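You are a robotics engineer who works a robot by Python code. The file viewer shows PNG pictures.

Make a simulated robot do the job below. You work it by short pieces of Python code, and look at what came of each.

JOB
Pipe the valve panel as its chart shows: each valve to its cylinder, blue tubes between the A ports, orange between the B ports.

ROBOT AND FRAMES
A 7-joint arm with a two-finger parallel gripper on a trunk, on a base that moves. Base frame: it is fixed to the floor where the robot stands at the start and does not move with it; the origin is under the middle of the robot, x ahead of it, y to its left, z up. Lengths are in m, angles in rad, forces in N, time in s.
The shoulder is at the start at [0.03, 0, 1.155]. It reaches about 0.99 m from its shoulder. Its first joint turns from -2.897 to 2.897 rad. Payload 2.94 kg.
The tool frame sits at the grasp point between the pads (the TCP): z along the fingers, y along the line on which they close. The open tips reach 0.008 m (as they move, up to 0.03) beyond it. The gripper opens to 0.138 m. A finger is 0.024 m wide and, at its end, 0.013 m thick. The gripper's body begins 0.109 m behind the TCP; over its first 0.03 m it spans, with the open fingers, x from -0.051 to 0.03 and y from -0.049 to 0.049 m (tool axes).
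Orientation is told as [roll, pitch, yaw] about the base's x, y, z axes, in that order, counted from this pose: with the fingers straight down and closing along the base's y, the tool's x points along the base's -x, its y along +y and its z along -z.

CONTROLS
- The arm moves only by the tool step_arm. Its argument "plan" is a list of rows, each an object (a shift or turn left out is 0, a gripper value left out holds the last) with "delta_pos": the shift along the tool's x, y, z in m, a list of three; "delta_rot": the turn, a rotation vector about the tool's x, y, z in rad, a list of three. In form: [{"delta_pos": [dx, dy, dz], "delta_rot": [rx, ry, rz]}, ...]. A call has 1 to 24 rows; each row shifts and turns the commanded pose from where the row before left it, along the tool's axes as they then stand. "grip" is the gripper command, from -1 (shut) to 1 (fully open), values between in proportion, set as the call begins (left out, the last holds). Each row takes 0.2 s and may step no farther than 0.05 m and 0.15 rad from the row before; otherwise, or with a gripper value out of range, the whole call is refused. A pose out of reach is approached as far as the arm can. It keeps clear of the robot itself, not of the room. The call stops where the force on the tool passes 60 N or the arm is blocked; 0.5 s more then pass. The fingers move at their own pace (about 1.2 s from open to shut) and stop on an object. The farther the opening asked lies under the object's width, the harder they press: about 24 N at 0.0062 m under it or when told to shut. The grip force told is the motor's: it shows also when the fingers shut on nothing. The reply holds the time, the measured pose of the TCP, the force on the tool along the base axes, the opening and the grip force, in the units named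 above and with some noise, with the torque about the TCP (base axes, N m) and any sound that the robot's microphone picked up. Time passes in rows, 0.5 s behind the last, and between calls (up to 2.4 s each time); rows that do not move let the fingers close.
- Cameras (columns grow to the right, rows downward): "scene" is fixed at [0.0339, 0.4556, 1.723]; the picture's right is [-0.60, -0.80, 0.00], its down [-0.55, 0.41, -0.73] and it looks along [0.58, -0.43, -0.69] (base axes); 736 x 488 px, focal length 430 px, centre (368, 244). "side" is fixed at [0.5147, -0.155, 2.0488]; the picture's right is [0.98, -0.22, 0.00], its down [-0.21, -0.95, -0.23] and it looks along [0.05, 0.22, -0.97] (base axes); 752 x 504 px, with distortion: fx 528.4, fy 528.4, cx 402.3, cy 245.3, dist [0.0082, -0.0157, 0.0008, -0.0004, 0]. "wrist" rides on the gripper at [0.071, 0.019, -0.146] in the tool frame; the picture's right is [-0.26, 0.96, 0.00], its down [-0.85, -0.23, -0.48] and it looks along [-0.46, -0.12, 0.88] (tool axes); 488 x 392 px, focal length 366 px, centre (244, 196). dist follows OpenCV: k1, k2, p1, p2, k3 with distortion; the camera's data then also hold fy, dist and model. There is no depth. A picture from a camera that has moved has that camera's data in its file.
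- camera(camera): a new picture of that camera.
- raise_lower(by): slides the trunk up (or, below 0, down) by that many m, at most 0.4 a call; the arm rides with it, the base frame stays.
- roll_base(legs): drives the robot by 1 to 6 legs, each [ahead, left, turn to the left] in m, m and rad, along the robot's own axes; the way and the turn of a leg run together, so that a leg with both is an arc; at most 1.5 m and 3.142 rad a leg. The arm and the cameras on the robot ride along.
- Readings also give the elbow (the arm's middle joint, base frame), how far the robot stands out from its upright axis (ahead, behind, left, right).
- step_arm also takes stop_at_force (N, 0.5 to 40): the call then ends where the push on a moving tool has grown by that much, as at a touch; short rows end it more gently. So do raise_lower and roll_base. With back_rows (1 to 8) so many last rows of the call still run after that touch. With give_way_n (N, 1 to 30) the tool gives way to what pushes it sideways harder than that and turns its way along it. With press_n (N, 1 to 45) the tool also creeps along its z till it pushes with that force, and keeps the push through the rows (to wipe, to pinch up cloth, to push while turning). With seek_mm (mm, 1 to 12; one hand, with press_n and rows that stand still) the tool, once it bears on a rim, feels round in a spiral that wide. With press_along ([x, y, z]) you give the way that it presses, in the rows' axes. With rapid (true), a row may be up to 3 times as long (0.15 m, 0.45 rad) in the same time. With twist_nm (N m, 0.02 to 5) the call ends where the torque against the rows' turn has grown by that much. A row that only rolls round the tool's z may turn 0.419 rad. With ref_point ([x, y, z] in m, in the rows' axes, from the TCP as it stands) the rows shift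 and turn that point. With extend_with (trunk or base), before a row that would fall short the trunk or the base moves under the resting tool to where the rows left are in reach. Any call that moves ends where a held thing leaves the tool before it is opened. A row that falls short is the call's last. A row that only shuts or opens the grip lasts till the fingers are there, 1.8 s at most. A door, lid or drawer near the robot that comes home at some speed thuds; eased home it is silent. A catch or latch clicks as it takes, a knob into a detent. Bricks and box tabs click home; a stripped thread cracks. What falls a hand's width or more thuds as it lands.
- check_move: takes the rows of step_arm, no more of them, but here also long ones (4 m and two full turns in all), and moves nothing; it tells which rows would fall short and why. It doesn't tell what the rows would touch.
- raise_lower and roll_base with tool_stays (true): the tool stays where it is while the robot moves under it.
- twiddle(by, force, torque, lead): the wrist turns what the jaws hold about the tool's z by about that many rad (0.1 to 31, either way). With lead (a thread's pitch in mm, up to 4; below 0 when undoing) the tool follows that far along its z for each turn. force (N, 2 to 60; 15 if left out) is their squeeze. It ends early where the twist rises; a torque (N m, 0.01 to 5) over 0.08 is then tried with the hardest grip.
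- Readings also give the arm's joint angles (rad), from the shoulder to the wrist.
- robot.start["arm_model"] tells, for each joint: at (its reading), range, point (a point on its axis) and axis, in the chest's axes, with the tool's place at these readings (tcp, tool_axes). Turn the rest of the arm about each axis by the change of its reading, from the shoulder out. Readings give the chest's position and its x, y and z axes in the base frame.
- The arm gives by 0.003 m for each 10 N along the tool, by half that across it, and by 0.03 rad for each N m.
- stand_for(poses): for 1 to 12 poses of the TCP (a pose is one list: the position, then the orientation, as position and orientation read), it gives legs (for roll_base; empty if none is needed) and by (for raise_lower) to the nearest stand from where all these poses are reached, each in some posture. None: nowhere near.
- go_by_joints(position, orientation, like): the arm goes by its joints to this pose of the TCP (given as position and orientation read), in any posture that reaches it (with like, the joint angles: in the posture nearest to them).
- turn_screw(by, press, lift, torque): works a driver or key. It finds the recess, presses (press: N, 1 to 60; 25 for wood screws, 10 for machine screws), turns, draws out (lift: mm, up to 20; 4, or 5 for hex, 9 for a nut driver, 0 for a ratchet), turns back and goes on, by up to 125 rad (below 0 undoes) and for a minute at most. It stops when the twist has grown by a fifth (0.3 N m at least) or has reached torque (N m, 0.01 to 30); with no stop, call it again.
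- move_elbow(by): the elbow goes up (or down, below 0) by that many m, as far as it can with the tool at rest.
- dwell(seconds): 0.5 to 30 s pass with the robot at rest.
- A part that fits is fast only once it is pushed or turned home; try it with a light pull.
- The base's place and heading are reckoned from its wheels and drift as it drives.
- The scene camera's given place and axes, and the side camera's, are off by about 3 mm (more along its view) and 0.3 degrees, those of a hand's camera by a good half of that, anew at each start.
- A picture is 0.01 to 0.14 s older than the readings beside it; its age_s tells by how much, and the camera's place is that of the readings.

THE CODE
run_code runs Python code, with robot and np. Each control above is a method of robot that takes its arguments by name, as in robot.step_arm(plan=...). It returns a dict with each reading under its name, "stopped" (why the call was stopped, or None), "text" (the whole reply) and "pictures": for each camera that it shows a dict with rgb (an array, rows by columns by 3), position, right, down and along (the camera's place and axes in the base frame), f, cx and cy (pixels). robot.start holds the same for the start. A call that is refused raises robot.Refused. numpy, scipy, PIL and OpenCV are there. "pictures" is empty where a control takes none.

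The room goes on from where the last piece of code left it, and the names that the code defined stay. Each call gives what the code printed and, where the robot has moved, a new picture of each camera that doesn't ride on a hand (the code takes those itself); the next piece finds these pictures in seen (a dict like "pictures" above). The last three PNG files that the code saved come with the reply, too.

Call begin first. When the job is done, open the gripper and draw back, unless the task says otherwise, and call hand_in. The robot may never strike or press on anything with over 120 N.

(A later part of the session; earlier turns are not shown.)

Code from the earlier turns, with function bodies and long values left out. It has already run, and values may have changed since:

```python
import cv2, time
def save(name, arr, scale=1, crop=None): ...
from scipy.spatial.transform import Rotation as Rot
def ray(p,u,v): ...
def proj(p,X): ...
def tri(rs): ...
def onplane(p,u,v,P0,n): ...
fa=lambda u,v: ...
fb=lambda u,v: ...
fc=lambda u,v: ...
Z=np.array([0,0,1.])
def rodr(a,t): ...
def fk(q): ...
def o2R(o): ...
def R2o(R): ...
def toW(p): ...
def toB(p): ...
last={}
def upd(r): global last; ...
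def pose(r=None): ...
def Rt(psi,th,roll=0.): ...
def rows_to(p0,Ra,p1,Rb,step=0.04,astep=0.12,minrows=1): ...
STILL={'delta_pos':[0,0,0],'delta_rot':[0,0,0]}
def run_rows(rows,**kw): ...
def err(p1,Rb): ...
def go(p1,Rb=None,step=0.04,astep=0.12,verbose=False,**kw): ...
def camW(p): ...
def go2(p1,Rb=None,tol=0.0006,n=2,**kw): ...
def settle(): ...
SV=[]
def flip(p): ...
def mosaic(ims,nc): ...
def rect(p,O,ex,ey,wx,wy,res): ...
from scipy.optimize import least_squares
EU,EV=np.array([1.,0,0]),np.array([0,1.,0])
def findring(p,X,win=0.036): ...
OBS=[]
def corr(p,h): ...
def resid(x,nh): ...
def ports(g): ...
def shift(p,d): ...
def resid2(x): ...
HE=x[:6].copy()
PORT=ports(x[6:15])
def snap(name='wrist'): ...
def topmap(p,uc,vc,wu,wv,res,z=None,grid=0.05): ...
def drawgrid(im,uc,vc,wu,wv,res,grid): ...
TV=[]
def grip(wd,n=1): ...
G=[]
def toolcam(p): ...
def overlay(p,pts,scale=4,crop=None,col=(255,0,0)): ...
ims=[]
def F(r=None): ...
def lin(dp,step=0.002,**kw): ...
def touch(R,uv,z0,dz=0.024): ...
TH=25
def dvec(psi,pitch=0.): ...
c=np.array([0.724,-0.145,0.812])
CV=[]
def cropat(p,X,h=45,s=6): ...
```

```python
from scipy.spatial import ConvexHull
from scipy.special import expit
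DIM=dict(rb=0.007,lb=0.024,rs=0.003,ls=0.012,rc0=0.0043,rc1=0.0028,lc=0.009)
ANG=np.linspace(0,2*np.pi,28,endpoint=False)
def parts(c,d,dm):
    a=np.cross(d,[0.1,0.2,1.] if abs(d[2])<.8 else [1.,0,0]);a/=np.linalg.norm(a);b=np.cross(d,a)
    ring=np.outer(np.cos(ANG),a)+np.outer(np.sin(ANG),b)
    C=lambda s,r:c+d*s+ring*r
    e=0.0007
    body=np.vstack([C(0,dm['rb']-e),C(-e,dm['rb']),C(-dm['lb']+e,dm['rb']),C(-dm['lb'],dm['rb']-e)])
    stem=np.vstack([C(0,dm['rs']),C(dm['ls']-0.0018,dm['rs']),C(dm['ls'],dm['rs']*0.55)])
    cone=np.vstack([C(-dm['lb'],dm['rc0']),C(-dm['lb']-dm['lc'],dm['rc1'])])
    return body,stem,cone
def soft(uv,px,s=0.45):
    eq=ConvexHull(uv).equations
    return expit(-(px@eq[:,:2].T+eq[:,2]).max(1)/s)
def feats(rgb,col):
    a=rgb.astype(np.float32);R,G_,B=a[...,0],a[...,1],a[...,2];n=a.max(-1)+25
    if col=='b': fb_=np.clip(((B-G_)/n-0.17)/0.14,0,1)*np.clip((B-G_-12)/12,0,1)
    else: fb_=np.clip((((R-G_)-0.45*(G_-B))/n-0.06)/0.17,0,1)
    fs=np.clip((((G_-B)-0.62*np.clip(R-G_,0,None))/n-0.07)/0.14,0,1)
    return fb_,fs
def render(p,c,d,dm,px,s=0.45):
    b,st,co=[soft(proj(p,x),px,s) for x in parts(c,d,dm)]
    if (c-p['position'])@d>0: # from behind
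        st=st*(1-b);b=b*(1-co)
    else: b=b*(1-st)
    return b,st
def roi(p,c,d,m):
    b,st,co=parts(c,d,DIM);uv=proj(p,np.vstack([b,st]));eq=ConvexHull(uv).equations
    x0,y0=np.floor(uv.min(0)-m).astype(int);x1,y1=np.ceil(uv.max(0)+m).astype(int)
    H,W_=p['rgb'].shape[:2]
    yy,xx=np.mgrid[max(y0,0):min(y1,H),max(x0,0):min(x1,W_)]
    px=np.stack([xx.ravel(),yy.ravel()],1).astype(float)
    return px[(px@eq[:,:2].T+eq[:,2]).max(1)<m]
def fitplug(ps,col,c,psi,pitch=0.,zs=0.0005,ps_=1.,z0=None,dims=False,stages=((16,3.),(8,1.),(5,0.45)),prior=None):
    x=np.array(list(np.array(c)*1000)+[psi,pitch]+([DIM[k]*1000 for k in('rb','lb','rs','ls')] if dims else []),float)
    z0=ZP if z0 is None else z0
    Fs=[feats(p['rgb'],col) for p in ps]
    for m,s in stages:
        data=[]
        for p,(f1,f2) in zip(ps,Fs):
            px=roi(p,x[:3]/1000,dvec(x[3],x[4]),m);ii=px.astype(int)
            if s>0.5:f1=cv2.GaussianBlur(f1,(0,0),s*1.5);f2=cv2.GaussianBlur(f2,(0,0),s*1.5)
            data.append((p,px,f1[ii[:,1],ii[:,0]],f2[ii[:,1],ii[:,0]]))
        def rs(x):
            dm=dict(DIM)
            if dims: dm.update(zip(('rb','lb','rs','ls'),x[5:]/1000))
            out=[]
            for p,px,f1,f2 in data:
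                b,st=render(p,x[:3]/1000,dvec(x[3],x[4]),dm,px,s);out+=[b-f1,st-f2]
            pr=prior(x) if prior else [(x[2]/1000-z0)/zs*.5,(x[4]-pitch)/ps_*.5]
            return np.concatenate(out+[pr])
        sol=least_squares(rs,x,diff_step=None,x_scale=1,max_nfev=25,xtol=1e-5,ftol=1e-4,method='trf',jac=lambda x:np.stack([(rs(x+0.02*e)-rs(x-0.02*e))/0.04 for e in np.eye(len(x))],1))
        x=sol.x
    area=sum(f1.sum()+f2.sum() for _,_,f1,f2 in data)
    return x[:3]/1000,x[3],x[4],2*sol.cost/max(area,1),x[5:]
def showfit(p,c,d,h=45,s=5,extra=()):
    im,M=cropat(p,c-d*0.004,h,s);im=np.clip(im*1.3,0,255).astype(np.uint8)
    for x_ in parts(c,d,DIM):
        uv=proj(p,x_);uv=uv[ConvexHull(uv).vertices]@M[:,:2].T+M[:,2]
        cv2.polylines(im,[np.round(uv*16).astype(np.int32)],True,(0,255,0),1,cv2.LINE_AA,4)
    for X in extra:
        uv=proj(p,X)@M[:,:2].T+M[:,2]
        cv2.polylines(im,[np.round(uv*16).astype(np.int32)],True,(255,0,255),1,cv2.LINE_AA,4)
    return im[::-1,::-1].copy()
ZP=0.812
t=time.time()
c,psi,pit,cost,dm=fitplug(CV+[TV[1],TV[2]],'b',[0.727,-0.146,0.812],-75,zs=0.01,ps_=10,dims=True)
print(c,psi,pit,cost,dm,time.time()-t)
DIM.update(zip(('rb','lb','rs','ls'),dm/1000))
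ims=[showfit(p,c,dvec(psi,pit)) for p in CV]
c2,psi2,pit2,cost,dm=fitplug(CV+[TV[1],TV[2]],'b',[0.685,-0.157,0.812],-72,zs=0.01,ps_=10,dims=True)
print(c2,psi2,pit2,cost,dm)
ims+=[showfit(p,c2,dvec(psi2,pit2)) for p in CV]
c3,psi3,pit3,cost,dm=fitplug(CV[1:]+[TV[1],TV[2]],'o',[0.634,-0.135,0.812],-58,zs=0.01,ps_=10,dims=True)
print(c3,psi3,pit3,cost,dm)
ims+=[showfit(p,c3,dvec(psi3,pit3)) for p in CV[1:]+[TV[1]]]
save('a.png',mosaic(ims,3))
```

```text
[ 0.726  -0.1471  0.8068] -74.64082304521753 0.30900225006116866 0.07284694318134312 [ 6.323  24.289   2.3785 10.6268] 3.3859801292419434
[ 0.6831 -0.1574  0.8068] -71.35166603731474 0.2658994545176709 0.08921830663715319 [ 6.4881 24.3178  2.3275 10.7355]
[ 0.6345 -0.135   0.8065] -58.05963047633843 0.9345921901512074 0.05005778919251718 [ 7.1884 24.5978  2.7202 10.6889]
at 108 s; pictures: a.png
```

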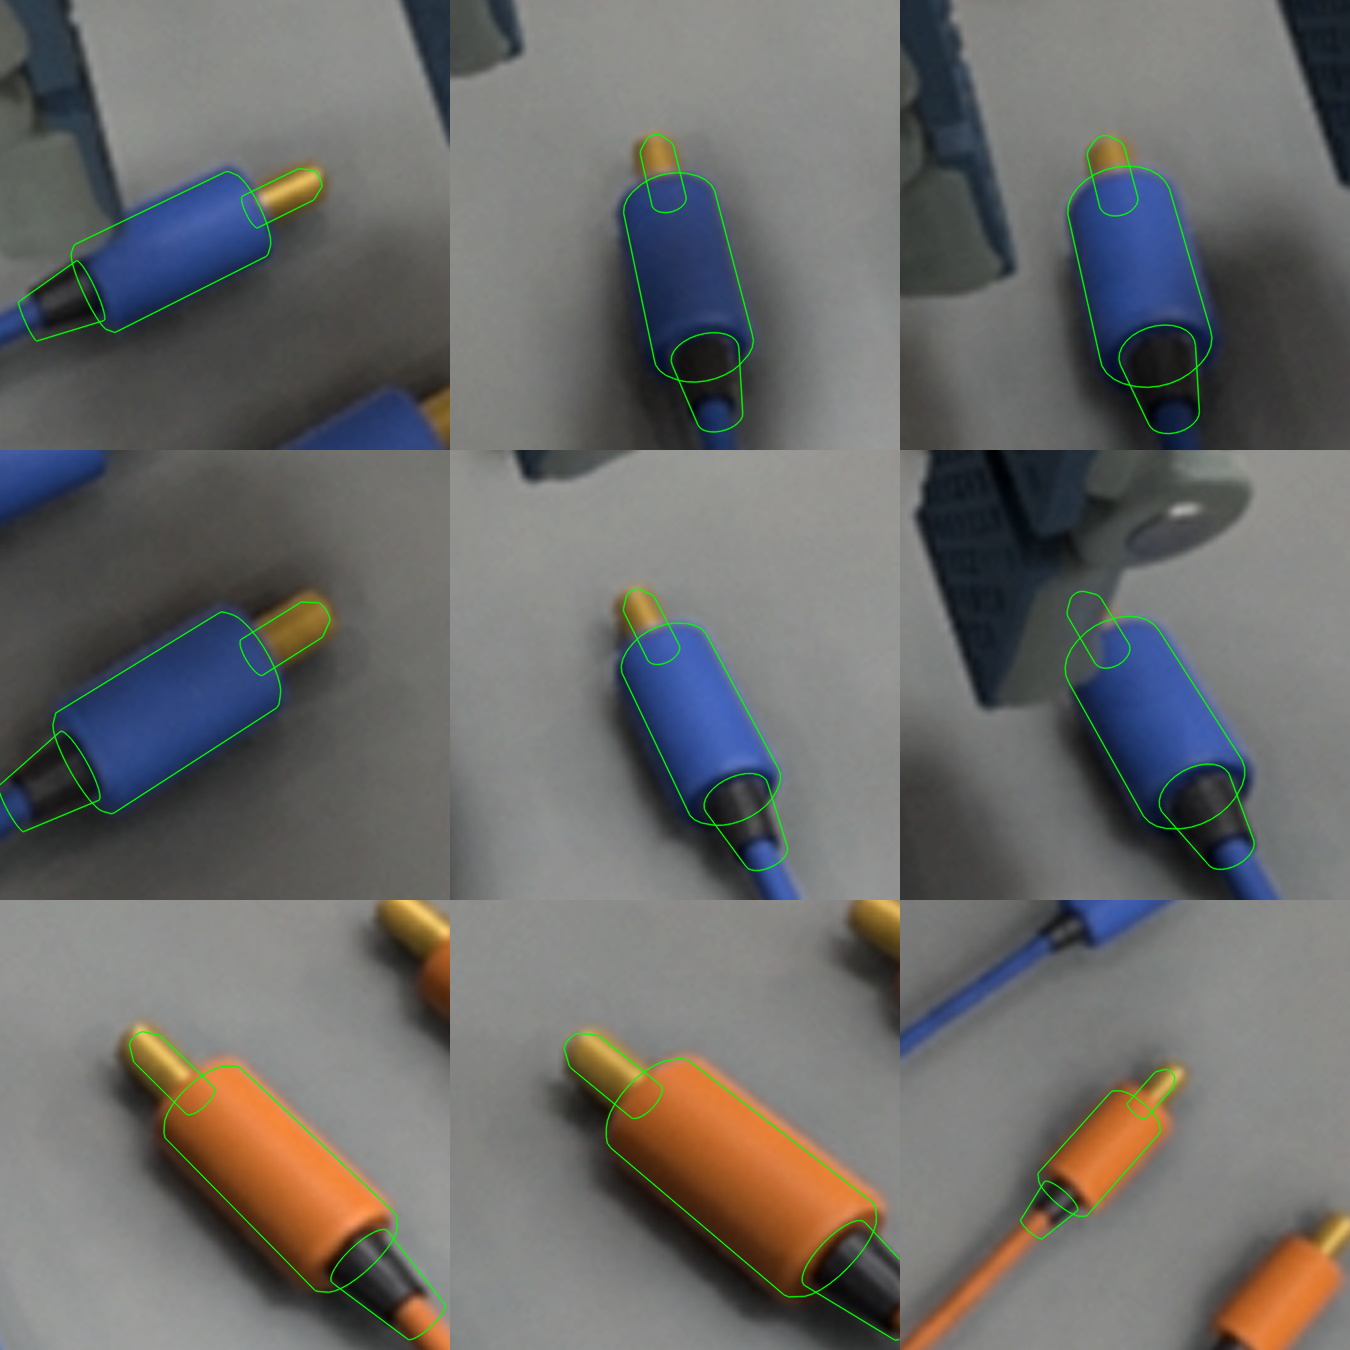

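```python
DIM=dict(rb=0.007,lb=0.025,rs=0.0029,ls=0.011,rc0=0.0042,rc1=0.0028,lc=0.007)
ZP=0.807;ZT=0.80
def feats(rgb,col):
    a=rgb.astype(np.float32);R,G_,B=a[...,0],a[...,1],a[...,2];n=a.max(-1)+25
    if col=='b': fb_=np.clip((((B-G_)-np.clip(G_-R,0,None))/n-0.04)/0.14,0,1)
    else: fb_=np.clip((((R-G_)-0.45*np.clip(G_-B,0,None))/n-0.06)/0.17,0,1)
    fs=np.clip((((G_-B)-0.62*np.clip(R-G_,0,None))/n-0.04)/0.12,0,1)
    if col=='b': fs=np.clip(((R-B)/n-0.08)/0.25,0,1)*np.clip(fs*3,0,1)
    return fb_,fs
for col,c0,ps0,vs in (('b',[0.726,-0.147,0.807],-75,CV+TV[1:3]),('o',[0.6345,-0.135,0.807],-58,CV[1:]+TV[1:3])):
    print(fitplug(vs,col,c0,ps0,zs=0.01,ps_=10,dims=True))
    for p in vs: print(fitplug([p],col,c0,ps0)[:4])
BACK=0.025
def hover(col,c,psi,z=0.858,wd=0.030,roll=0):
    c=np.array(c,float);d=dvec(psi)
    p=c-d*BACK;p[2]=z
    if abs(last['grip_width']-wd)>0.002: grip(wd)
    go(p,Rt(psi,TH,roll),astep=0.1);settle();s=snap()
    c2,psi2,pit,cost,_=fitplug([s],col,[c[0],c[1],ZP],psi)
    print('plug',c2,round(psi2,1),round(pit,1),'cost',round(cost,3),'q',last['joint angles'])
    return c2,psi2,s
c,psi,s=hover('b',[0.726,-0.147,0.807],-74.6)
def descend(c,psi):
    d=dvec(psi);p=c-d*BACK;p[2]=0.838
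    go2(p,Rt(psi,TH),step=0.01,tol=0.0008)
    r=lin([0,0,-0.010],0.001,stop_at_force=2.5)
    print('down',(r['stopped'] or '')[:20],pose()[0],'want',p,F())
    return r
descend(c,psi)
s2=snap()
c2,psi2,pit,cost,_=fitplug([s2],'b',c,psi);print(c2,psi2,pit,cost)
save('a.png',np.hstack([showfit(s,c,dvec(psi)),showfit(s2,c2,dvec(psi2))]))
```

```text
(array([ 0.7261, -0.1472,  0.8066]), np.float64(-74.87001162326517), np.float64(0.6273460596986833), np.float64(0.07966372151553867), array([ 6.8863, 25.0469,  2.945 , 11.0168]))
(array([ 0.7265, -0.1477,  0.8066]), np.float64(-76.20764325833204), np.float64(1.7688135003491043), np.float64(0.0632970043488041))
(array([ 0.7265, -0.1473,  0.8063]), np.float64(-75.22603752367245), np.float64(0.5443611151649587), np.float64(0.051192210281559965))
(array([ 0.7254, -0.1464,  0.8067]), np.float64(-75.07674080240758), np.float64(-0.04458172101132402), np.float64(0.05317946860014673))
(array([ 0.7264, -0.1487,  0.807 ]), np.float64(-75.70212736909615), np.float64(0.7556766815157362), np.float64(0.05275852340531212))
(array([ 0.7254, -0.1463,  0.8071]), np.float64(-75.38984090143676), np.float64(0.1863332611751467), np.float64(0.028460376120030603))
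(array([ 0.6345, -0.1349,  0.8065]), np.float64(-58.002147602555716), np.float64(0.9119484896155412), np.float64(0.05270009781554879), array([ 7.1947, 24.478 ,  3.0514, 11.0376]))
(array([ 0.6352, -0.1354,  0.8067]), np.float64(-57.97590056198412), np.float64(0.7580102666874505), np.float64(0.01937512746594312))
(array([ 0.634 , -0.1347,  0.8064]), np.float64(-58.23299657344866), np.float64(0.48258989130041946), np.float64(0.02238846681396456))
(array([ 0.6349, -0.1369,  0.8072]), np.float64(-58.70260795238928), np.float64(1.1616524004549333), np.float64(0.04405388771363873))
(array([ 0.6341, -0.1347,  0.8072]), np.float64(-58.92217149100011), np.float64(0.7965779957995854), np.float64(0.018940076706382807))
plug [ 0.7263 -0.1485  0.8066] -75.4 0.2 cost 0.048 q [-0.901, 0.787, -0.991, 1.494, 0.23, 1.075, 1.302]
down stopped in row 10: t [ 0.7204 -0.1253  0.8317] want [ 0.72   -0.1243  0.838 ] [-0.6982  0.112   0.6   ]
[ 0.7256 -0.1485  0.8067] -75.0390309813998 0.3583144239827091 0.06473118109573224
at 114 s; pictures: scene, side, a.png
```

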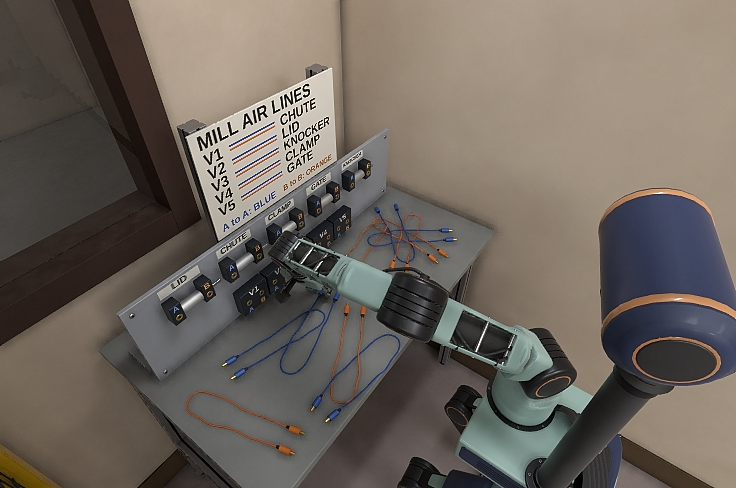

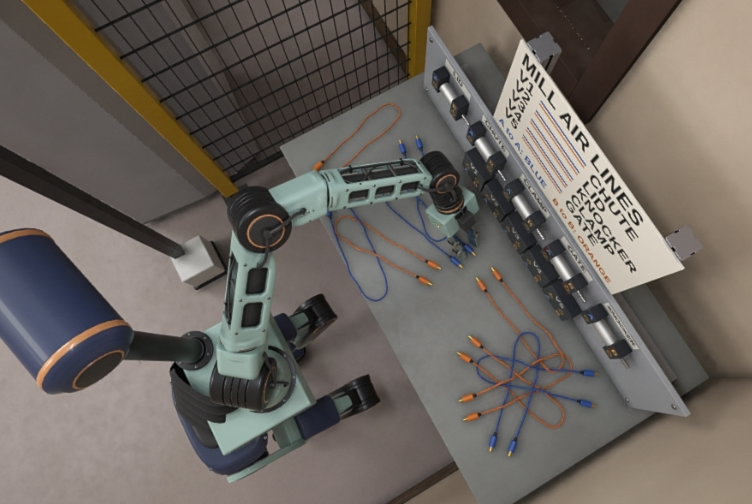

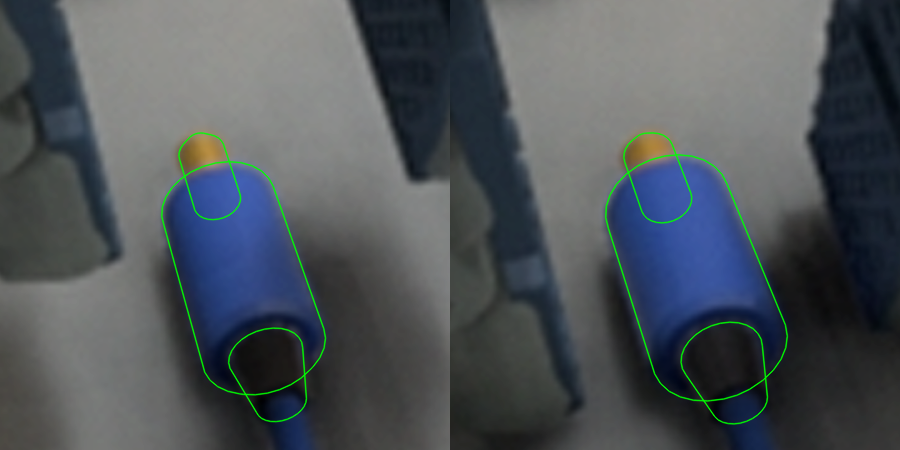

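```python
def plugcam_tool(p):
    # picture's camera in the "grip frame": tool frame turned so that x = plug direction, z = up at the nominal tilt
    q=dict(p);Rg=p['tR']@Rt(0,TH).T
    q['position']=(p['position']-p['tp'])@Rg
    for k in('right','down','along'):q[k]=p[k]@Rg
    return q
def inhand(s,col,c0=(0.025,0,-0.025),z0=-0.025,pitch=0,zs=0.0005,ps_=1.):
    q=plugcam_tool(s)
    c,psi,pit,cost,_=fitplug([q],col,c0,0,pitch=pitch,z0=z0,zs=zs,ps_=ps_)
    print('inhand',np.round(c*1000,2),'yaw',round(psi,1),'pitch',round(pit,1),'cost',round(cost,3),'w',s['gw'])
    return c,psi,pit,showfit(q,c,dvec(psi,pit))
r=grip(0.0,2);settle();print(last['grip_width'],last['grasp_force'],F(),pose()[0])
s3=snap();ih1=inhand(s3,'b')
go(pose()[0]+[0,0,0.045],step=0.01);settle();print(last['grip_width'],last['grasp_force'],F())
s4=snap();ih2=inhand(s4,'b');inhand(s4,'b',zs=0.01,ps_=20)
save('a.png',np.hstack([ih1[3],ih2[3]]))
save('b.png',np.hstack([flip(s3),flip(s4)]),1.5)
```

```text
0.0134 23.9 [ 0.0662  0.0109 -0.03  ] [ 0.7222 -0.1248  0.8322]
inhand [ 24.53  -3.98 -27.03] yaw -1.7 pitch 0.7 cost 0.166 w 0.0134
0.0134 24.5 [ 0.1281  0.0754 -0.28  ]
inhand [ 26.5   -3.73 -28.58] yaw -0.6 pitch 1.4 cost 0.207 w 0.0134
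inhand [ 42.15  -5.77 -41.01] yaw 0.4 pitch 7.9 cost 0.124 w 0.0134
at 117 s; pictures: scene, side, a.png, b.png
```

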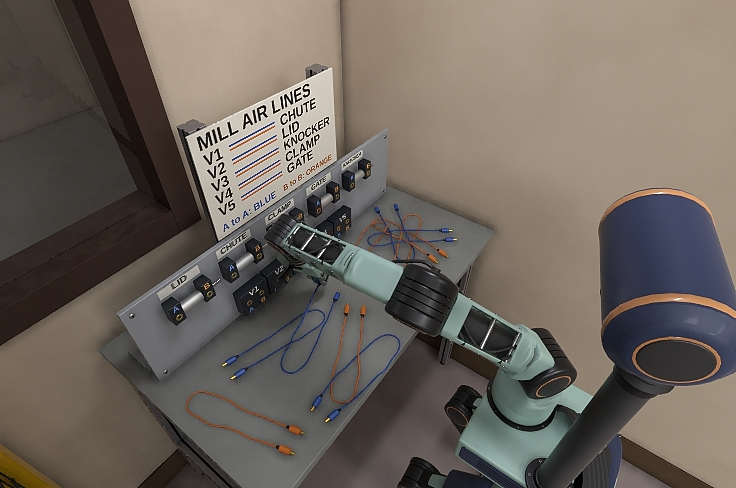

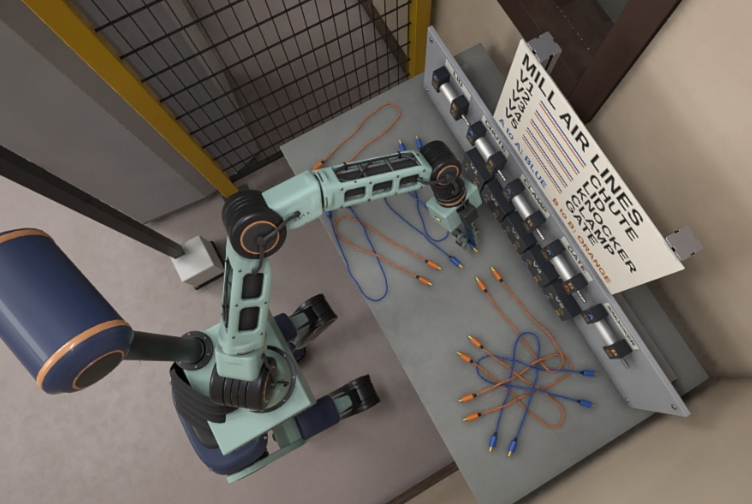

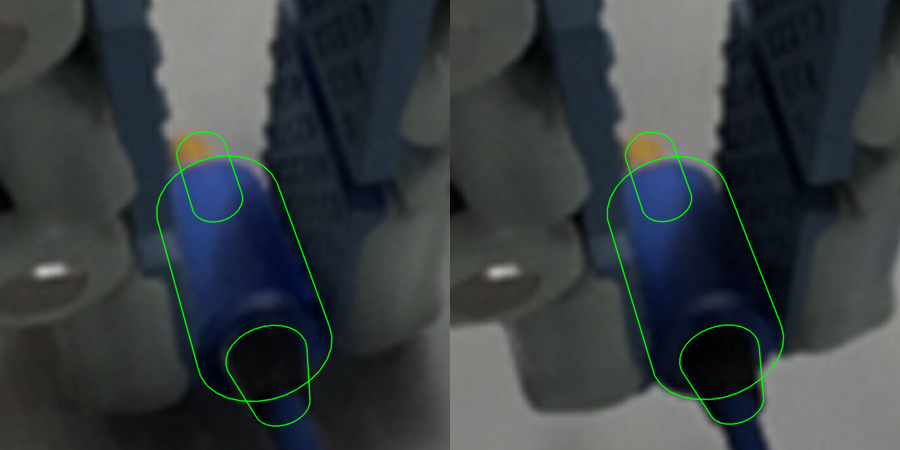

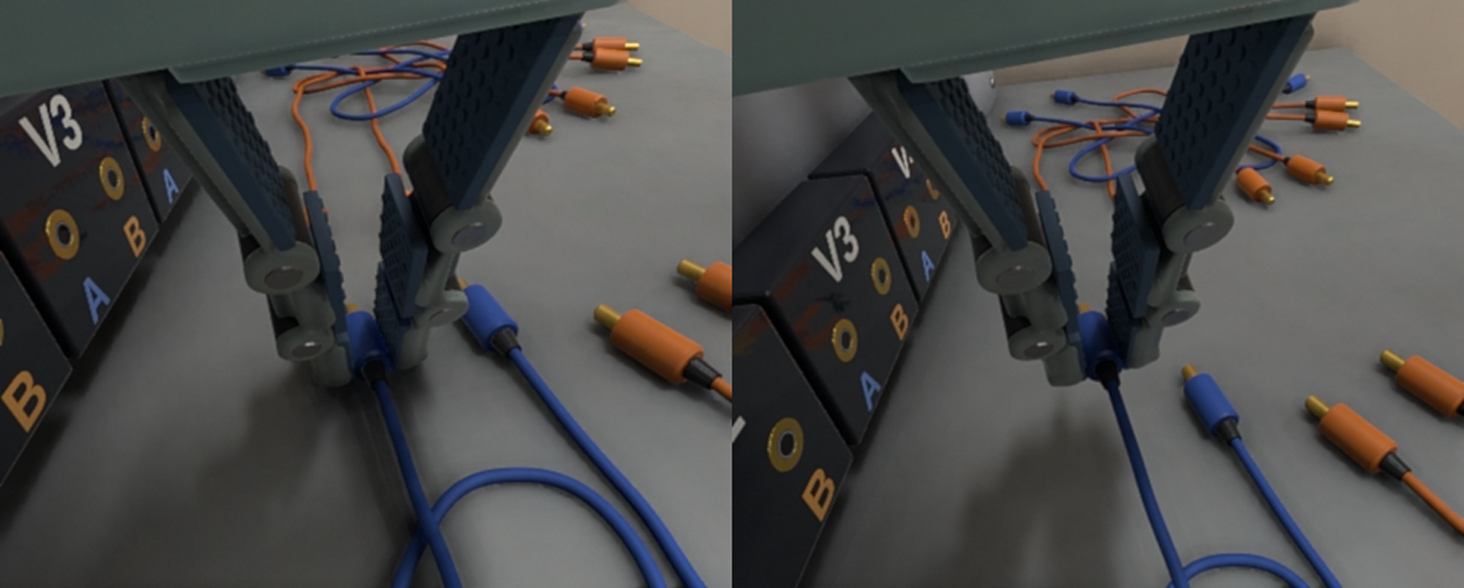

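```python
def zoom(p,x0,y0,x1,y1,s=10,gain=1.6,step=10):
    im=cv2.resize(p['rgb'][y0:y1,x0:x1],None,fx=s,fy=s,interpolation=cv2.INTER_CUBIC)
    im=np.clip(255*(im/255.*gain)**0.8,0,255).astype(np.uint8)
    for x in range(x0,x1):
        if x%step==0:
            cv2.putText(im,str(x),(int((x-x0+.5)*s)-14,14),0,0.45,(255,255,0),1,cv2.LINE_AA)
            for y in range(y0,y1):
                if y%step==0: cv2.drawMarker(im,(int((x-x0+.5)*s),int((y-y0+.5)*s)),(255,255,0),0,5,1)
    for y in range(y0,y1):
        if y%step==0: cv2.putText(im,str(y),(2,int((y-y0+.5)*s)+4),0,0.45,(255,255,0),1,cv2.LINE_AA)
    return im
save('a.png',np.hstack([zoom(s3,205,125,285,215,9),zoom(s4,205,125,285,215,9)]))
q=plugcam_tool(s2);print('before close',fitplug([q],'b',[0.025,0,-0.025],0,z0=ZP-s2['tp'][2])[:4])
```

```text
before close (array([ 0.0236, -0.0008, -0.025 ]), np.float64(0.2602689558701671), np.float64(0.25158054656862866), np.float64(0.06592777687312716))
at 117 s; pictures: a.png
```

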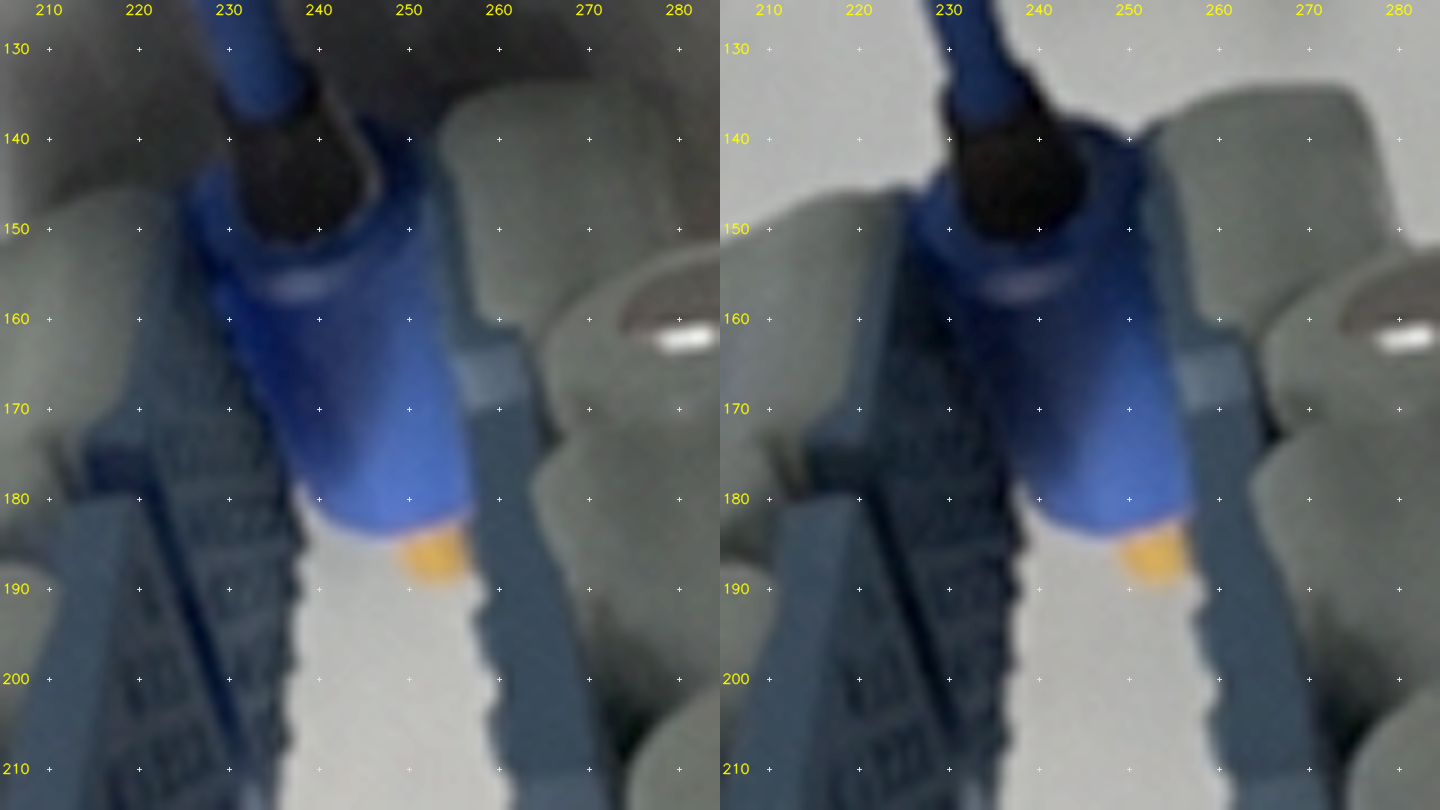

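```python
_roi=roi
def roi(p,c,d,m):
    px=_roi(p,c,d,m)
    if p.get('held'): px=px[px[:,0]<249.7+(px[:,1]-140)*0.135]
    return px
def inhand(s,col,c0=(0.025,-0.002,-0.025),z0=-0.025,pitch=0,zs=0.0001,ps_=0.3,ys=0.3,quiet=False):
    q=plugcam_tool(s);q['held']=True
    pr=lambda x:[(x[2]/1000-z0)/zs*.5,(x[4]-pitch)/ps_*.5,x[3]/ys*.5]
    c,psi,pit,cost,_=fitplug([q],col,c0,0,pitch=pitch,prior=pr,stages=((8,1.),(5,0.45)))
    if not quiet:print('inhand',np.round(c*1000,2),'yaw',round(psi,1),'pitch',round(pit,1),'cost',round(cost,3),'w',s['gw'])
    return c,psi,pit,showfit(q,c,dvec(psi,pit))
ih1=inhand(s3,'b');ih2=inhand(s4,'b');inhand(s3,'b',ys=10);inhand(s4,'b',ys=10);inhand(s3,'b',zs=0.01,ps_=20,ys=10)
IH=ih1[0].copy()
def tcp_for(port,gap,ih,roll=0):
    # TCP such that the stem's tip is 'gap' before the port face
    Rg=rodr(EU,np.radians(roll))
    return PORT[port]-EU*(gap+DIM['ls'])-Rg@ih
go(tcp_for('V3A',0.04,IH)+[0,0,0.01],Rt(0,TH),astep=0.08)
go2(tcp_for('V3A',0.02,IH),Rt(0,TH),step=0.01);settle()
s5=snap();ih3=inhand(s5,'b');print(last['joint angles'],F())
def ringpts(X,r=0.008): return np.array([X+r*(np.cos(a)*EV+np.sin(a)*Z) for a in ANG])
def withrings(p,scale=2.5,gain=1.3,names_=None):
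    im=np.clip(cv2.resize(p['rgb'],None,fx=scale,fy=scale,interpolation=cv2.INTER_CUBIC)*gain,0,255).astype(np.uint8)
    for n in (names_ or PORT):
        if (PORT[n]-p['position'])@p['along']<0.05: continue
        uv=(proj(p,ringpts(PORT[n]))+.5)*scale-.5
        cv2.polylines(im,[np.round(uv*16).astype(np.int32)],True,(255,0,255),1,cv2.LINE_AA,4)
    return im[::-1,::-1].copy()
save('a.png',np.hstack([ih1[3],ih2[3],ih3[3]]))
save('b.png',withrings(s5))
```

```text
inhand [ 22.11  -2.66 -24.99] yaw -0.0 pitch -0.1 cost 0.095 w 0.0134
inhand [ 22.13  -2.07 -25.04] yaw 0.4 pitch 0.0 cost 0.106 w 0.0134
inhand [ 22.11  -2.66 -24.99] yaw -0.0 pitch -0.1 cost 0.095 w 0.0134
inhand [ 22.18  -1.9  -25.04] yaw 1.1 pitch 0.1 cost 0.105 w 0.0134
inhand [ 20.69  -2.44 -23.88] yaw -0.1 pitch -0.7 cost 0.097 w 0.0134
inhand [ 23.86   0.27 -25.04] yaw 0.3 pitch 0.8 cost 0.109 w 0.0134
[-0.38, 0.415, -0.443, 1.728, 0.298, 0.606, -0.206] [ 0.216  -0.0461 -0.59  ]
at 124 s; pictures: scene, side, a.png, b.png
```

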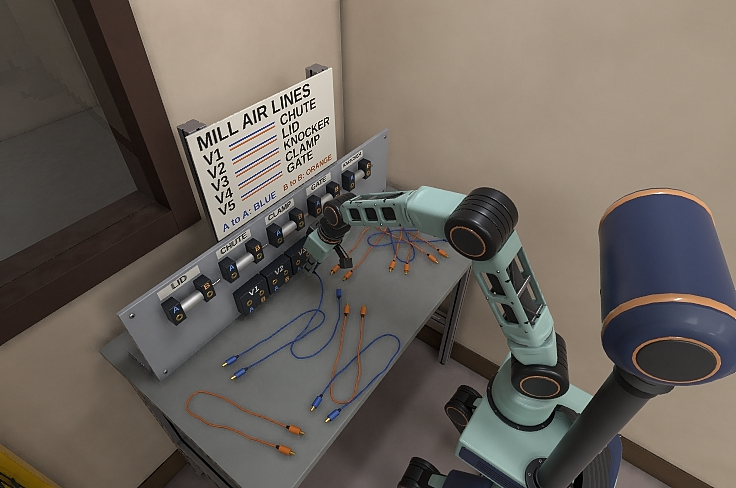

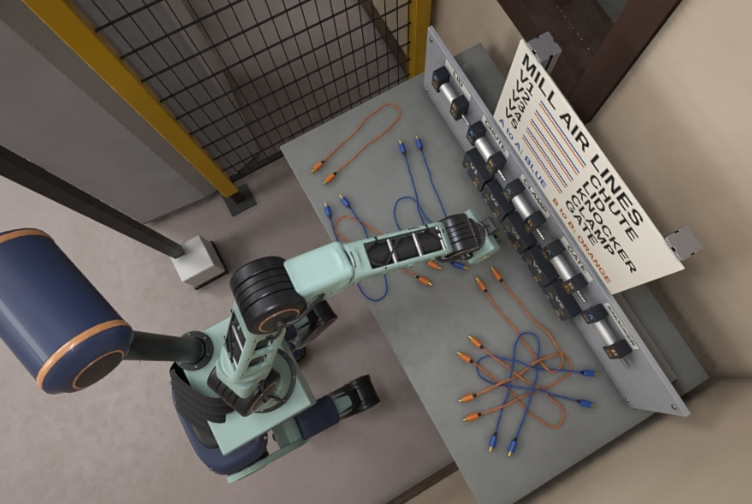

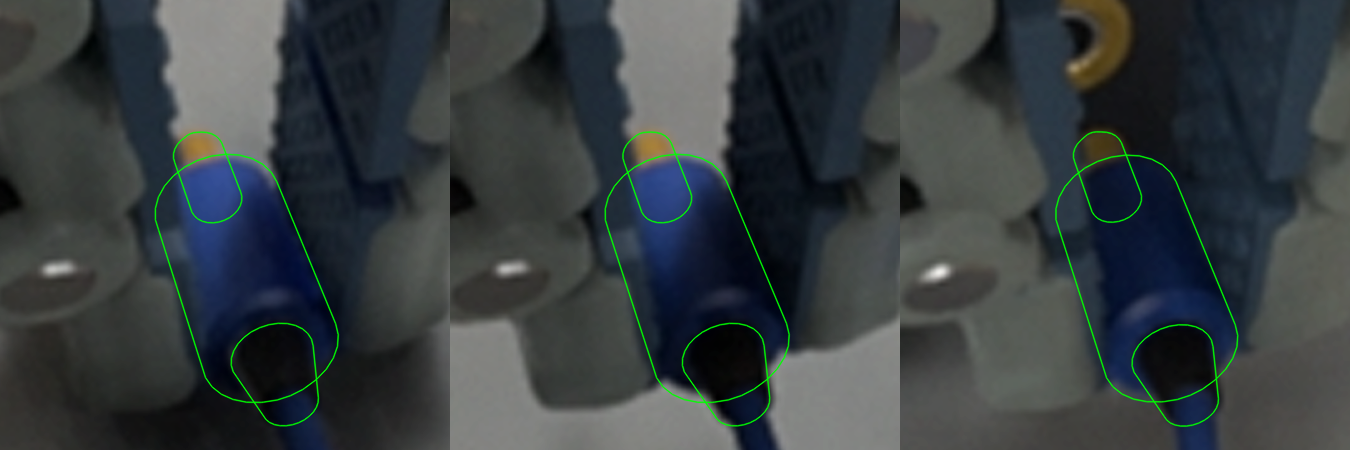

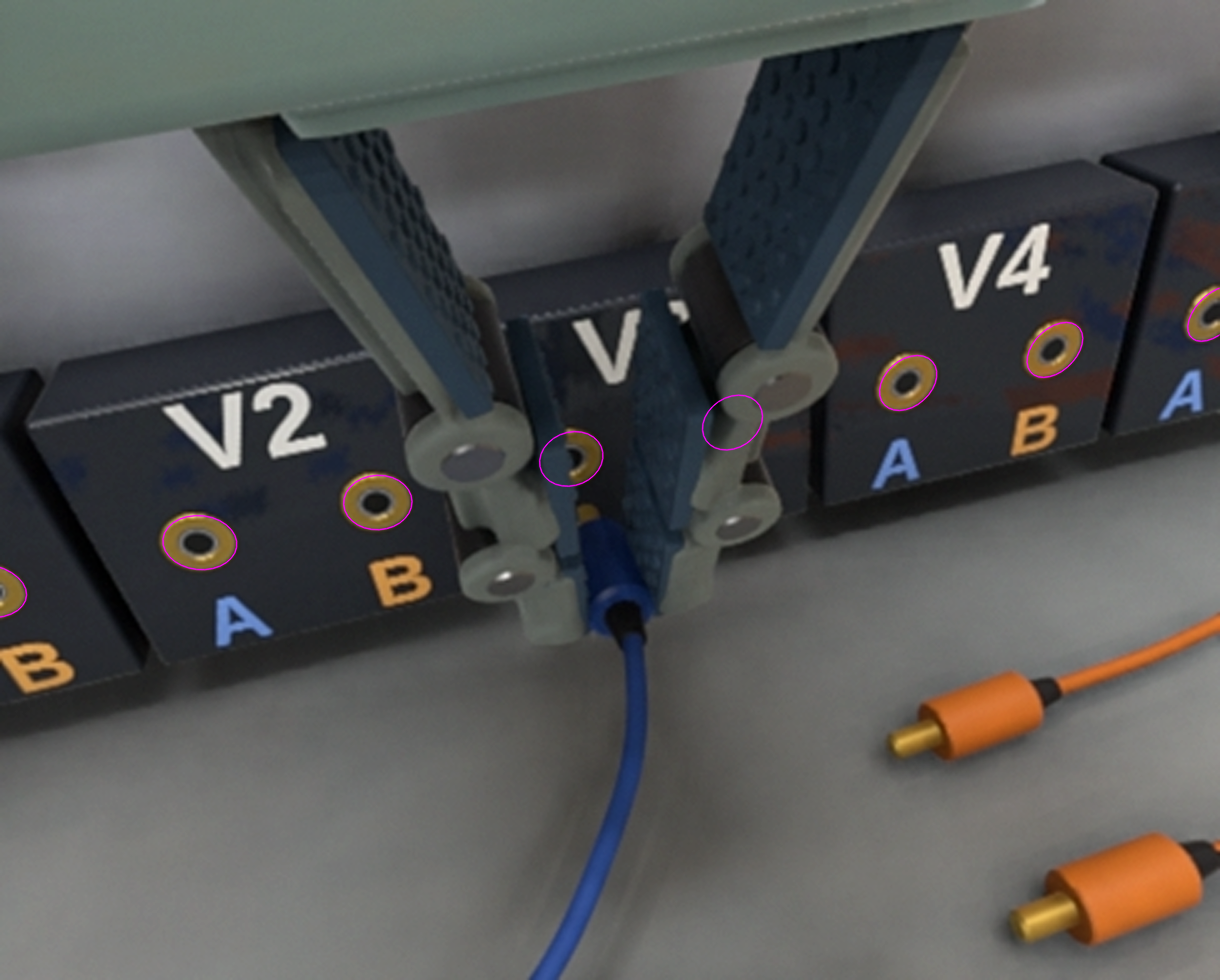

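```python
for nm,p in [('SV%d'%i,corr(p,HE)) for i,p in enumerate(SV)]+[('TV',p) for p in TV]+[('G',p) for p in G]+[('CV',p) for p in CV]+[('s',s),('s2',s2),('s3',s3),('s4',s4),('s5',s5)]:
    q=toolcam(p);print(nm,np.round(q['position']*1000,2),np.round(q['along'],4),np.round(proj(q,[0,0,0.03]),1),p['age_s'])
for i in range(3):
    settle();p=snap();q=toolcam(p);print(np.round(q['position']*1000,2),np.round(q['along'],4),p['tp'],last['orientation'],p['position'])
```

```text
SV0 [  75.83   17.64 -152.64] [-0.4604 -0.122   0.8793] [247.7 161.2] 0.02
SV1 [  74.82   19.12 -150.16] [-0.4614 -0.1241  0.8785] [245.2 161.3] 0.024
SV2 [  73.65   19.08 -152.28] [-0.4595 -0.1228  0.8796] [244.5 158.7] 0.029
SV3 [  75.44   17.49 -151.39] [-0.4609 -0.1233  0.8789] [248.2 161. ] 0.018
SV4 [  74.42   18.19 -151.66] [-0.4623 -0.1236  0.8781] [246.5 158.8] 0.039
SV5 [  75.65   19.46 -150.24] [-0.4615 -0.1223  0.8787] [244.3 162.9] 0.044
SV6 [  74.82   18.64 -150.4 ] [-0.4605 -0.1221  0.8792] [245.5 161.5] 0.015
SV7 [  76.1    18.73 -150.55] [-0.4599 -0.1252  0.8791] [247.1 163.5] 0.019
SV8 [  75.99   18.53 -151.2 ] [-0.4619 -0.1234  0.8783] [246.6 162.1] 0.023
SV9 [  77.     19.   -150.01] [-0.4637 -0.1248  0.8772] [246.5 164. ] 0.027
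SV10 [  76.12   17.05 -151.22] [-0.4628 -0.1238  0.8778] [249.3 161.2] 0.033
SV11 [  75.12   18.46 -151.02] [-0.461  -0.1218  0.879 ] [245.8 161.3] 0.044
SV12 [  75.07   18.51 -151.61] [-0.4621 -0.1229  0.8783] [246.  160.2] 0.018
SV13 [  76.24   18.67 -150.37] [-0.4623 -0.1255  0.8778] [247.2 162.8] 0.029
SV14 [  75.46   17.7  -151.23] [-0.462  -0.1249  0.878 ] [248.3 160.6] 0.035
SV15 [  77.14   17.89 -150.57] [-0.4626 -0.1253  0.8777] [248.9 163.7] 0.036
SV16 [  74.68   19.11 -150.34] [-0.4627 -0.1231  0.8779] [244.7 160.6] 0.014
SV17 [  74.21   18.19 -152.05] [-0.4593 -0.125   0.8795] [247.1 159.3] 0.026
TV [  75.92   18.95 -149.36] [-0.461  -0.1246  0.8786] [246.3 163.8] 0.022
TV [  74.73   18.51 -150.6 ] [-0.4605 -0.1235  0.879 ] [246.1 161. ] 0.027
TV [  75.91   19.68 -149.17] [-0.4615 -0.1238  0.8784] [244.6 164.1] 0.032
TV [  75.2    18.71 -149.6 ] [-0.4633 -0.1238  0.8775] [245.8 161.4] 0.038
G [  74.94   17.75 -149.93] [-0.4632 -0.123   0.8777] [247.2 160.5] 0.03
G [  74.97   17.65 -149.93] [-0.4632 -0.123   0.8777] [247.4 160.5] 0.043
G [  74.97   17.65 -149.93] [-0.4632 -0.123   0.8777] [247.4 160.5] 0.023
G [  74.97   17.65 -149.93] [-0.4632 -0.123   0.8777] [247.4 160.5] 0.036
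CV [  75.6    18.77 -149.17] [-0.4605 -0.1242  0.8789] [246.4 163.6] 0.028
CV [  73.38   17.03 -149.91] [-0.4631 -0.1213  0.8779] [247.2 157.7] 0.021
CV [  75.9    17.71 -151.34] [-0.4613 -0.1248  0.8784] [248.6 161.6] 0.041
s [  73.82   16.47 -150.07] [-0.4617 -0.1235  0.8784] [249.3 158.4] 0.046
s2 [  74.34   17.13 -150.74] [-0.4636 -0.1223  0.8775] [247.8 158.5] 0.044
s3 [  74.94   16.22 -149.68] [-0.4626 -0.1219  0.8781] [249.6 160.3] 0.041
s4 [  74.89   16.22 -149.78] [-0.4619 -0.1209  0.8786] [249.4 160.6] 0.033
s5 [  74.2    18.77 -150.73] [-0.4626 -0.1207  0.8783] [244.3 159.6] 0.017
[  74.2    18.77 -150.73] [-0.4626 -0.1207  0.8783] [ 0.7619 -0.1466  0.8784] [-0.006, -0.444, 0.303] [ 0.6302 -0.1272  0.9825]
[  74.16   18.77 -150.83] [-0.4626 -0.1207  0.8783] [ 0.7619 -0.1466  0.8784] [-0.006, -0.444, 0.303] [ 0.6302 -0.1272  0.9826]
[  74.16   18.77 -150.83] [-0.4626 -0.1207  0.8783] [ 0.7619 -0.1466  0.8784] [-0.006, -0.444, 0.303] [ 0.6302 -0.1272  0.9826]
at 125 s; pictures: scene, side
```

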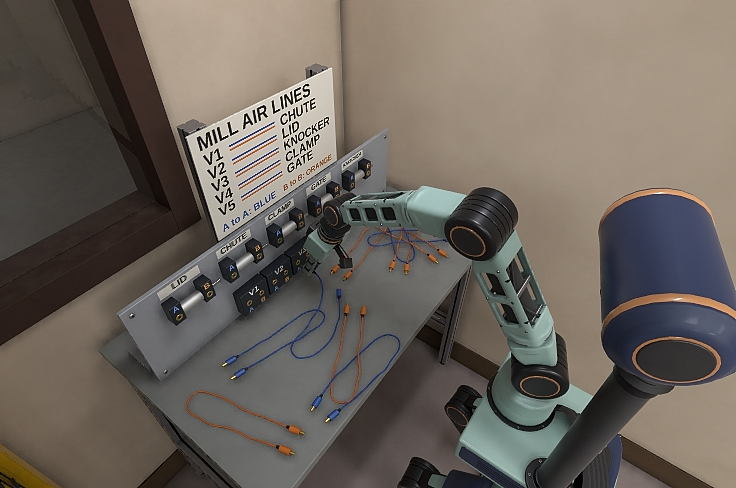

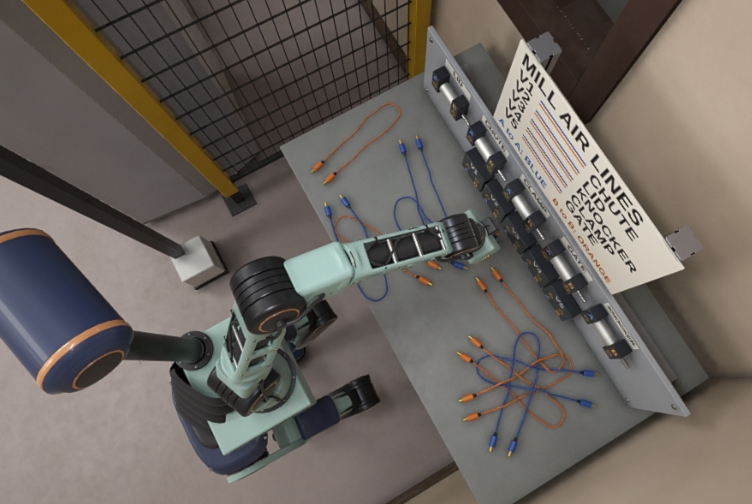

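```python
allp=[corr(p,HE) for p in SV]+TV+G[:1]+CV+[s,s2,s3,s5]
qs=[toolcam(p) for p in allp]
CT=np.mean([q['position'] for q in qs],0)
CR=Rot.from_matrix([np.stack([q['right'],q['down'],q['along']],1) for q in qs]).mean().as_matrix()
print(CT,CR)
def setcam(p,tp,tR):
    q=dict(p);q['tp'],q['tR']=np.array(tp),tR;q['position']=tp+tR@CT
    q['right'],q['down'],q['along']=(tR@CR).T;return q
def tool_from_cam(p):
    C=np.stack([p['right'],p['down'],p['along']],1);tR=C@CR.T
    return p['position']-tR@CT,tR
def fuse(p):
    tp,tR=tool_from_cam(p)
    R=Rot.from_matrix([tR,p['tR']]).mean().as_matrix()
    return setcam(p,(tp+p['tp'])/2,R)
_snap0=snap
def snap(name='wrist'):
    p=_snap0(name)
    return fuse(p) if name=='wrist' else p
def plugcam_tool(p): return setcam(p,np.zeros(3),Rt(0,TH))
for p in (s3,s4,s5): inhand(p,'b')
print('open',fitplug([plugcam_tool(s2)],'b',[0.025,0,-0.025],0,z0=-0.025,zs=0.0001)[:4])
def locate_from(p,obs,sp=0.0008,sa=0.002):
    def rs(d):
        q=shift(p,d/1000)
        return np.concatenate([(proj(q,X)-uv)/0.15 for X,uv in obs]+[d[:3]/1000/sp,d[3:]/1000/sa])
    sol=least_squares(rs,np.zeros(6),loss='soft_l1',f_scale=2,diff_step=None,jac=lambda x:np.stack([(rs(x+0.01*e)-rs(x-0.01*e))/0.02 for e in np.eye(6)],1))
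    d=sol.x/1000
    q=setcam(p,p['tp']+d[:3],Rot.from_rotvec(d[3:]).as_matrix()@p['tR'])
    return q,d,(np.std(rs(sol.x)[:-6])*0.15 if obs else 0)
SVR=[]
for k,p in enumerate(SV):
    p=fuse(corr(p,HE));q,d,e=locate_from(p,[(PORT[n],uv) for kk,n,uv,_ in OBS if kk==k]);SVR.append(q);print(k,np.round(d*1000,2),round(e,3))
# letter templates
FEAT={}
src={'LID':0,'CHUTE':1,'CLAMP':2,'GATE':3,'KN':4}
for n,k in src.items():
    for ab in 'AB': FEAT[n+ab+'l']=(PORT[n+ab]+Z*0.027,0.022,0.02,k)
for n,k in {'V1':9,'V2':8,'V3':7,'V4':6,'V5':5}.items():
    FEAT[n+'l']=((PORT[n+'A']+PORT[n+'B'])/2+Z*0.0265,0.038,0.024,k)
    for ab in 'AB': FEAT[n+ab+'l']=(PORT[n+ab]-Z*0.0255,0.022,0.02,k)
res2=0.00025
def gray(im): return im.astype(np.float32).max(-1)
TEMPL={n:rect(SVR[k],X,-EV,-Z,wx,wy,res2) for n,(X,wx,wy,k) in FEAT.items()}
def findtempl(p,n,m=0.005):
    X,wx,wy,k=FEAT[n];T=gray(TEMPL[n])
    im=rect(p,X,-EV,-Z,(T.shape[1]+2*int(m/res2)+.001)*res2,(T.shape[0]+2*int(m/res2)+.001)*res2,res2)
    if (im.sum(2)==0).mean()>0.02: return None
    mm=cv2.matchTemplate(gray(im),T,cv2.TM_CCOEFF_NORMED)
    _,sc,_,(i,j)=cv2.minMaxLoc(mm)
    if sc<0.93 or i in(0,mm.shape[1]-1) or j in (0,mm.shape[0]-1): return None
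    di=(mm[j,i-1]-mm[j,i+1])/(2*(mm[j,i-1]-2*mm[j,i]+mm[j,i+1]));dj=(mm[j-1,i]-mm[j+1,i])/(2*(mm[j-1,i]-2*mm[j,i]+mm[j+1,i]))
    return X-EV*(i+di-int(m/res2))*res2-Z*(j+dj-int(m/res2))*res2,sc
def locate(p,verbose=True):
    obs=[];nm=[]
    for n,X in PORT.items():
        if np.linalg.norm(X-p['tp'])>0.25: continue
        f=findring(p,X,0.032)
        if f and f[1]>0.9: obs.append((X,proj(p,f[0])));nm.append(n)
    for n in FEAT:
        if np.linalg.norm(FEAT[n][0]-p['tp'])>0.25: continue
        f=findtempl(p,n)
        if f: obs.append((FEAT[n][0],proj(p,f[0])));nm.append(n)
    q,d,e=locate_from(p,obs)
    if verbose: print('locate',len(nm),np.round(d*1000,1),'rms',round(e,2))
    q['nobs']=len(nm);q['used']=nm
    return q
s6=locate(snap());print(s6['used'])
save('a.png',np.hstack([cv2.resize(t,(120,110)) for t in list(TEMPL.values())[:13]]))
save('b.png',np.hstack([cv2.resize(t,(120,110)) for t in list(TEMPL.values())[13:]]))
```

```text
[ 0.0752  0.0182 -0.1506] [[-0.2611 -0.8477 -0.4617]
 [ 0.9653 -0.2301 -0.1234]
 [-0.0016 -0.4779  0.8784]]
inhand [ 22.04  -1.08 -24.98] yaw -0.0 pitch -0.0 cost 0.095 w 0.0134
inhand [ 22.22  -0.67 -25.04] yaw 0.4 pitch 0.1 cost 0.104 w 0.0134
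inhand [ 22.14  -0.68 -25.05] yaw 0.3 pitch 0.7 cost 0.111 w 0.0134
open (array([ 0.0216,  0.0001, -0.025 ]), np.float64(0.13450739161562097), np.float64(-0.14955555446827284), np.float64(0.06658043593782974))
0 [-0.25  0.22 -0.21  1.35 -0.01 -0.  ] 0.037
1 [-0.38 -0.01 -0.17 -0.35  0.8   0.02] 0.025
2 [-0.07 -0.34 -0.64 -0.03 -0.07  0.07] 0.039
3 [-0.49  0.31 -0.3   0.51  1.15  0.65] 0.045
4 [ 0.35  1.05  0.55  0.43 -0.4   0.28] 0.05
5 [-0.52  0.29  0.32  0.51 -0.02  0.17] 0.051
6 [ 0.05 -0.53  0.09  0.38 -0.05 -0.63] 0.039
7 [-0.69  0.96 -0.23 -1.55  0.25  0.37] 0.078
8 [-0.27  0.39 -0.64 -0.27  0.32  0.34] 0.018
9 [-0.31 -0.37  0.06 -0.    0.04 -0.33] 0.024
10 [-0.44  0.21  0.17 -0.74  0.39  0.29] 0.046
11 [-0.79  0.77  0.02 -1.18  0.77 -0.04] 0.046
12 [ 0.17 -0.62  0.2   0.06 -0.46 -0.37] 0.03
13 [ 0.08 -0.29  0.2  -0.18 -0.04 -0.41] 0.067
14 [ 0.1   0.01 -0.43  0.66 -0.38  0.45] 0.047
15 [-0.28 -0.07  0.69  0.36 -0.13  0.08] 0.116
16 [-0.21 -0.22  0.19 -0.79  0.49 -0.39] 0.074
17 [-0.39 -0.68  1.37 -1.57 -0.86 -1.21] 0.038
locate 10 [0.1 0.  0.1 0.8 0.7 0.9] rms 0.04
['V2A', 'V2B', 'V4A', 'V4B', 'V2l', 'V2Al', 'V2Bl', 'V4l', 'V4Al', 'V4Bl']
at 125 s; pictures: a.png, b.png
```

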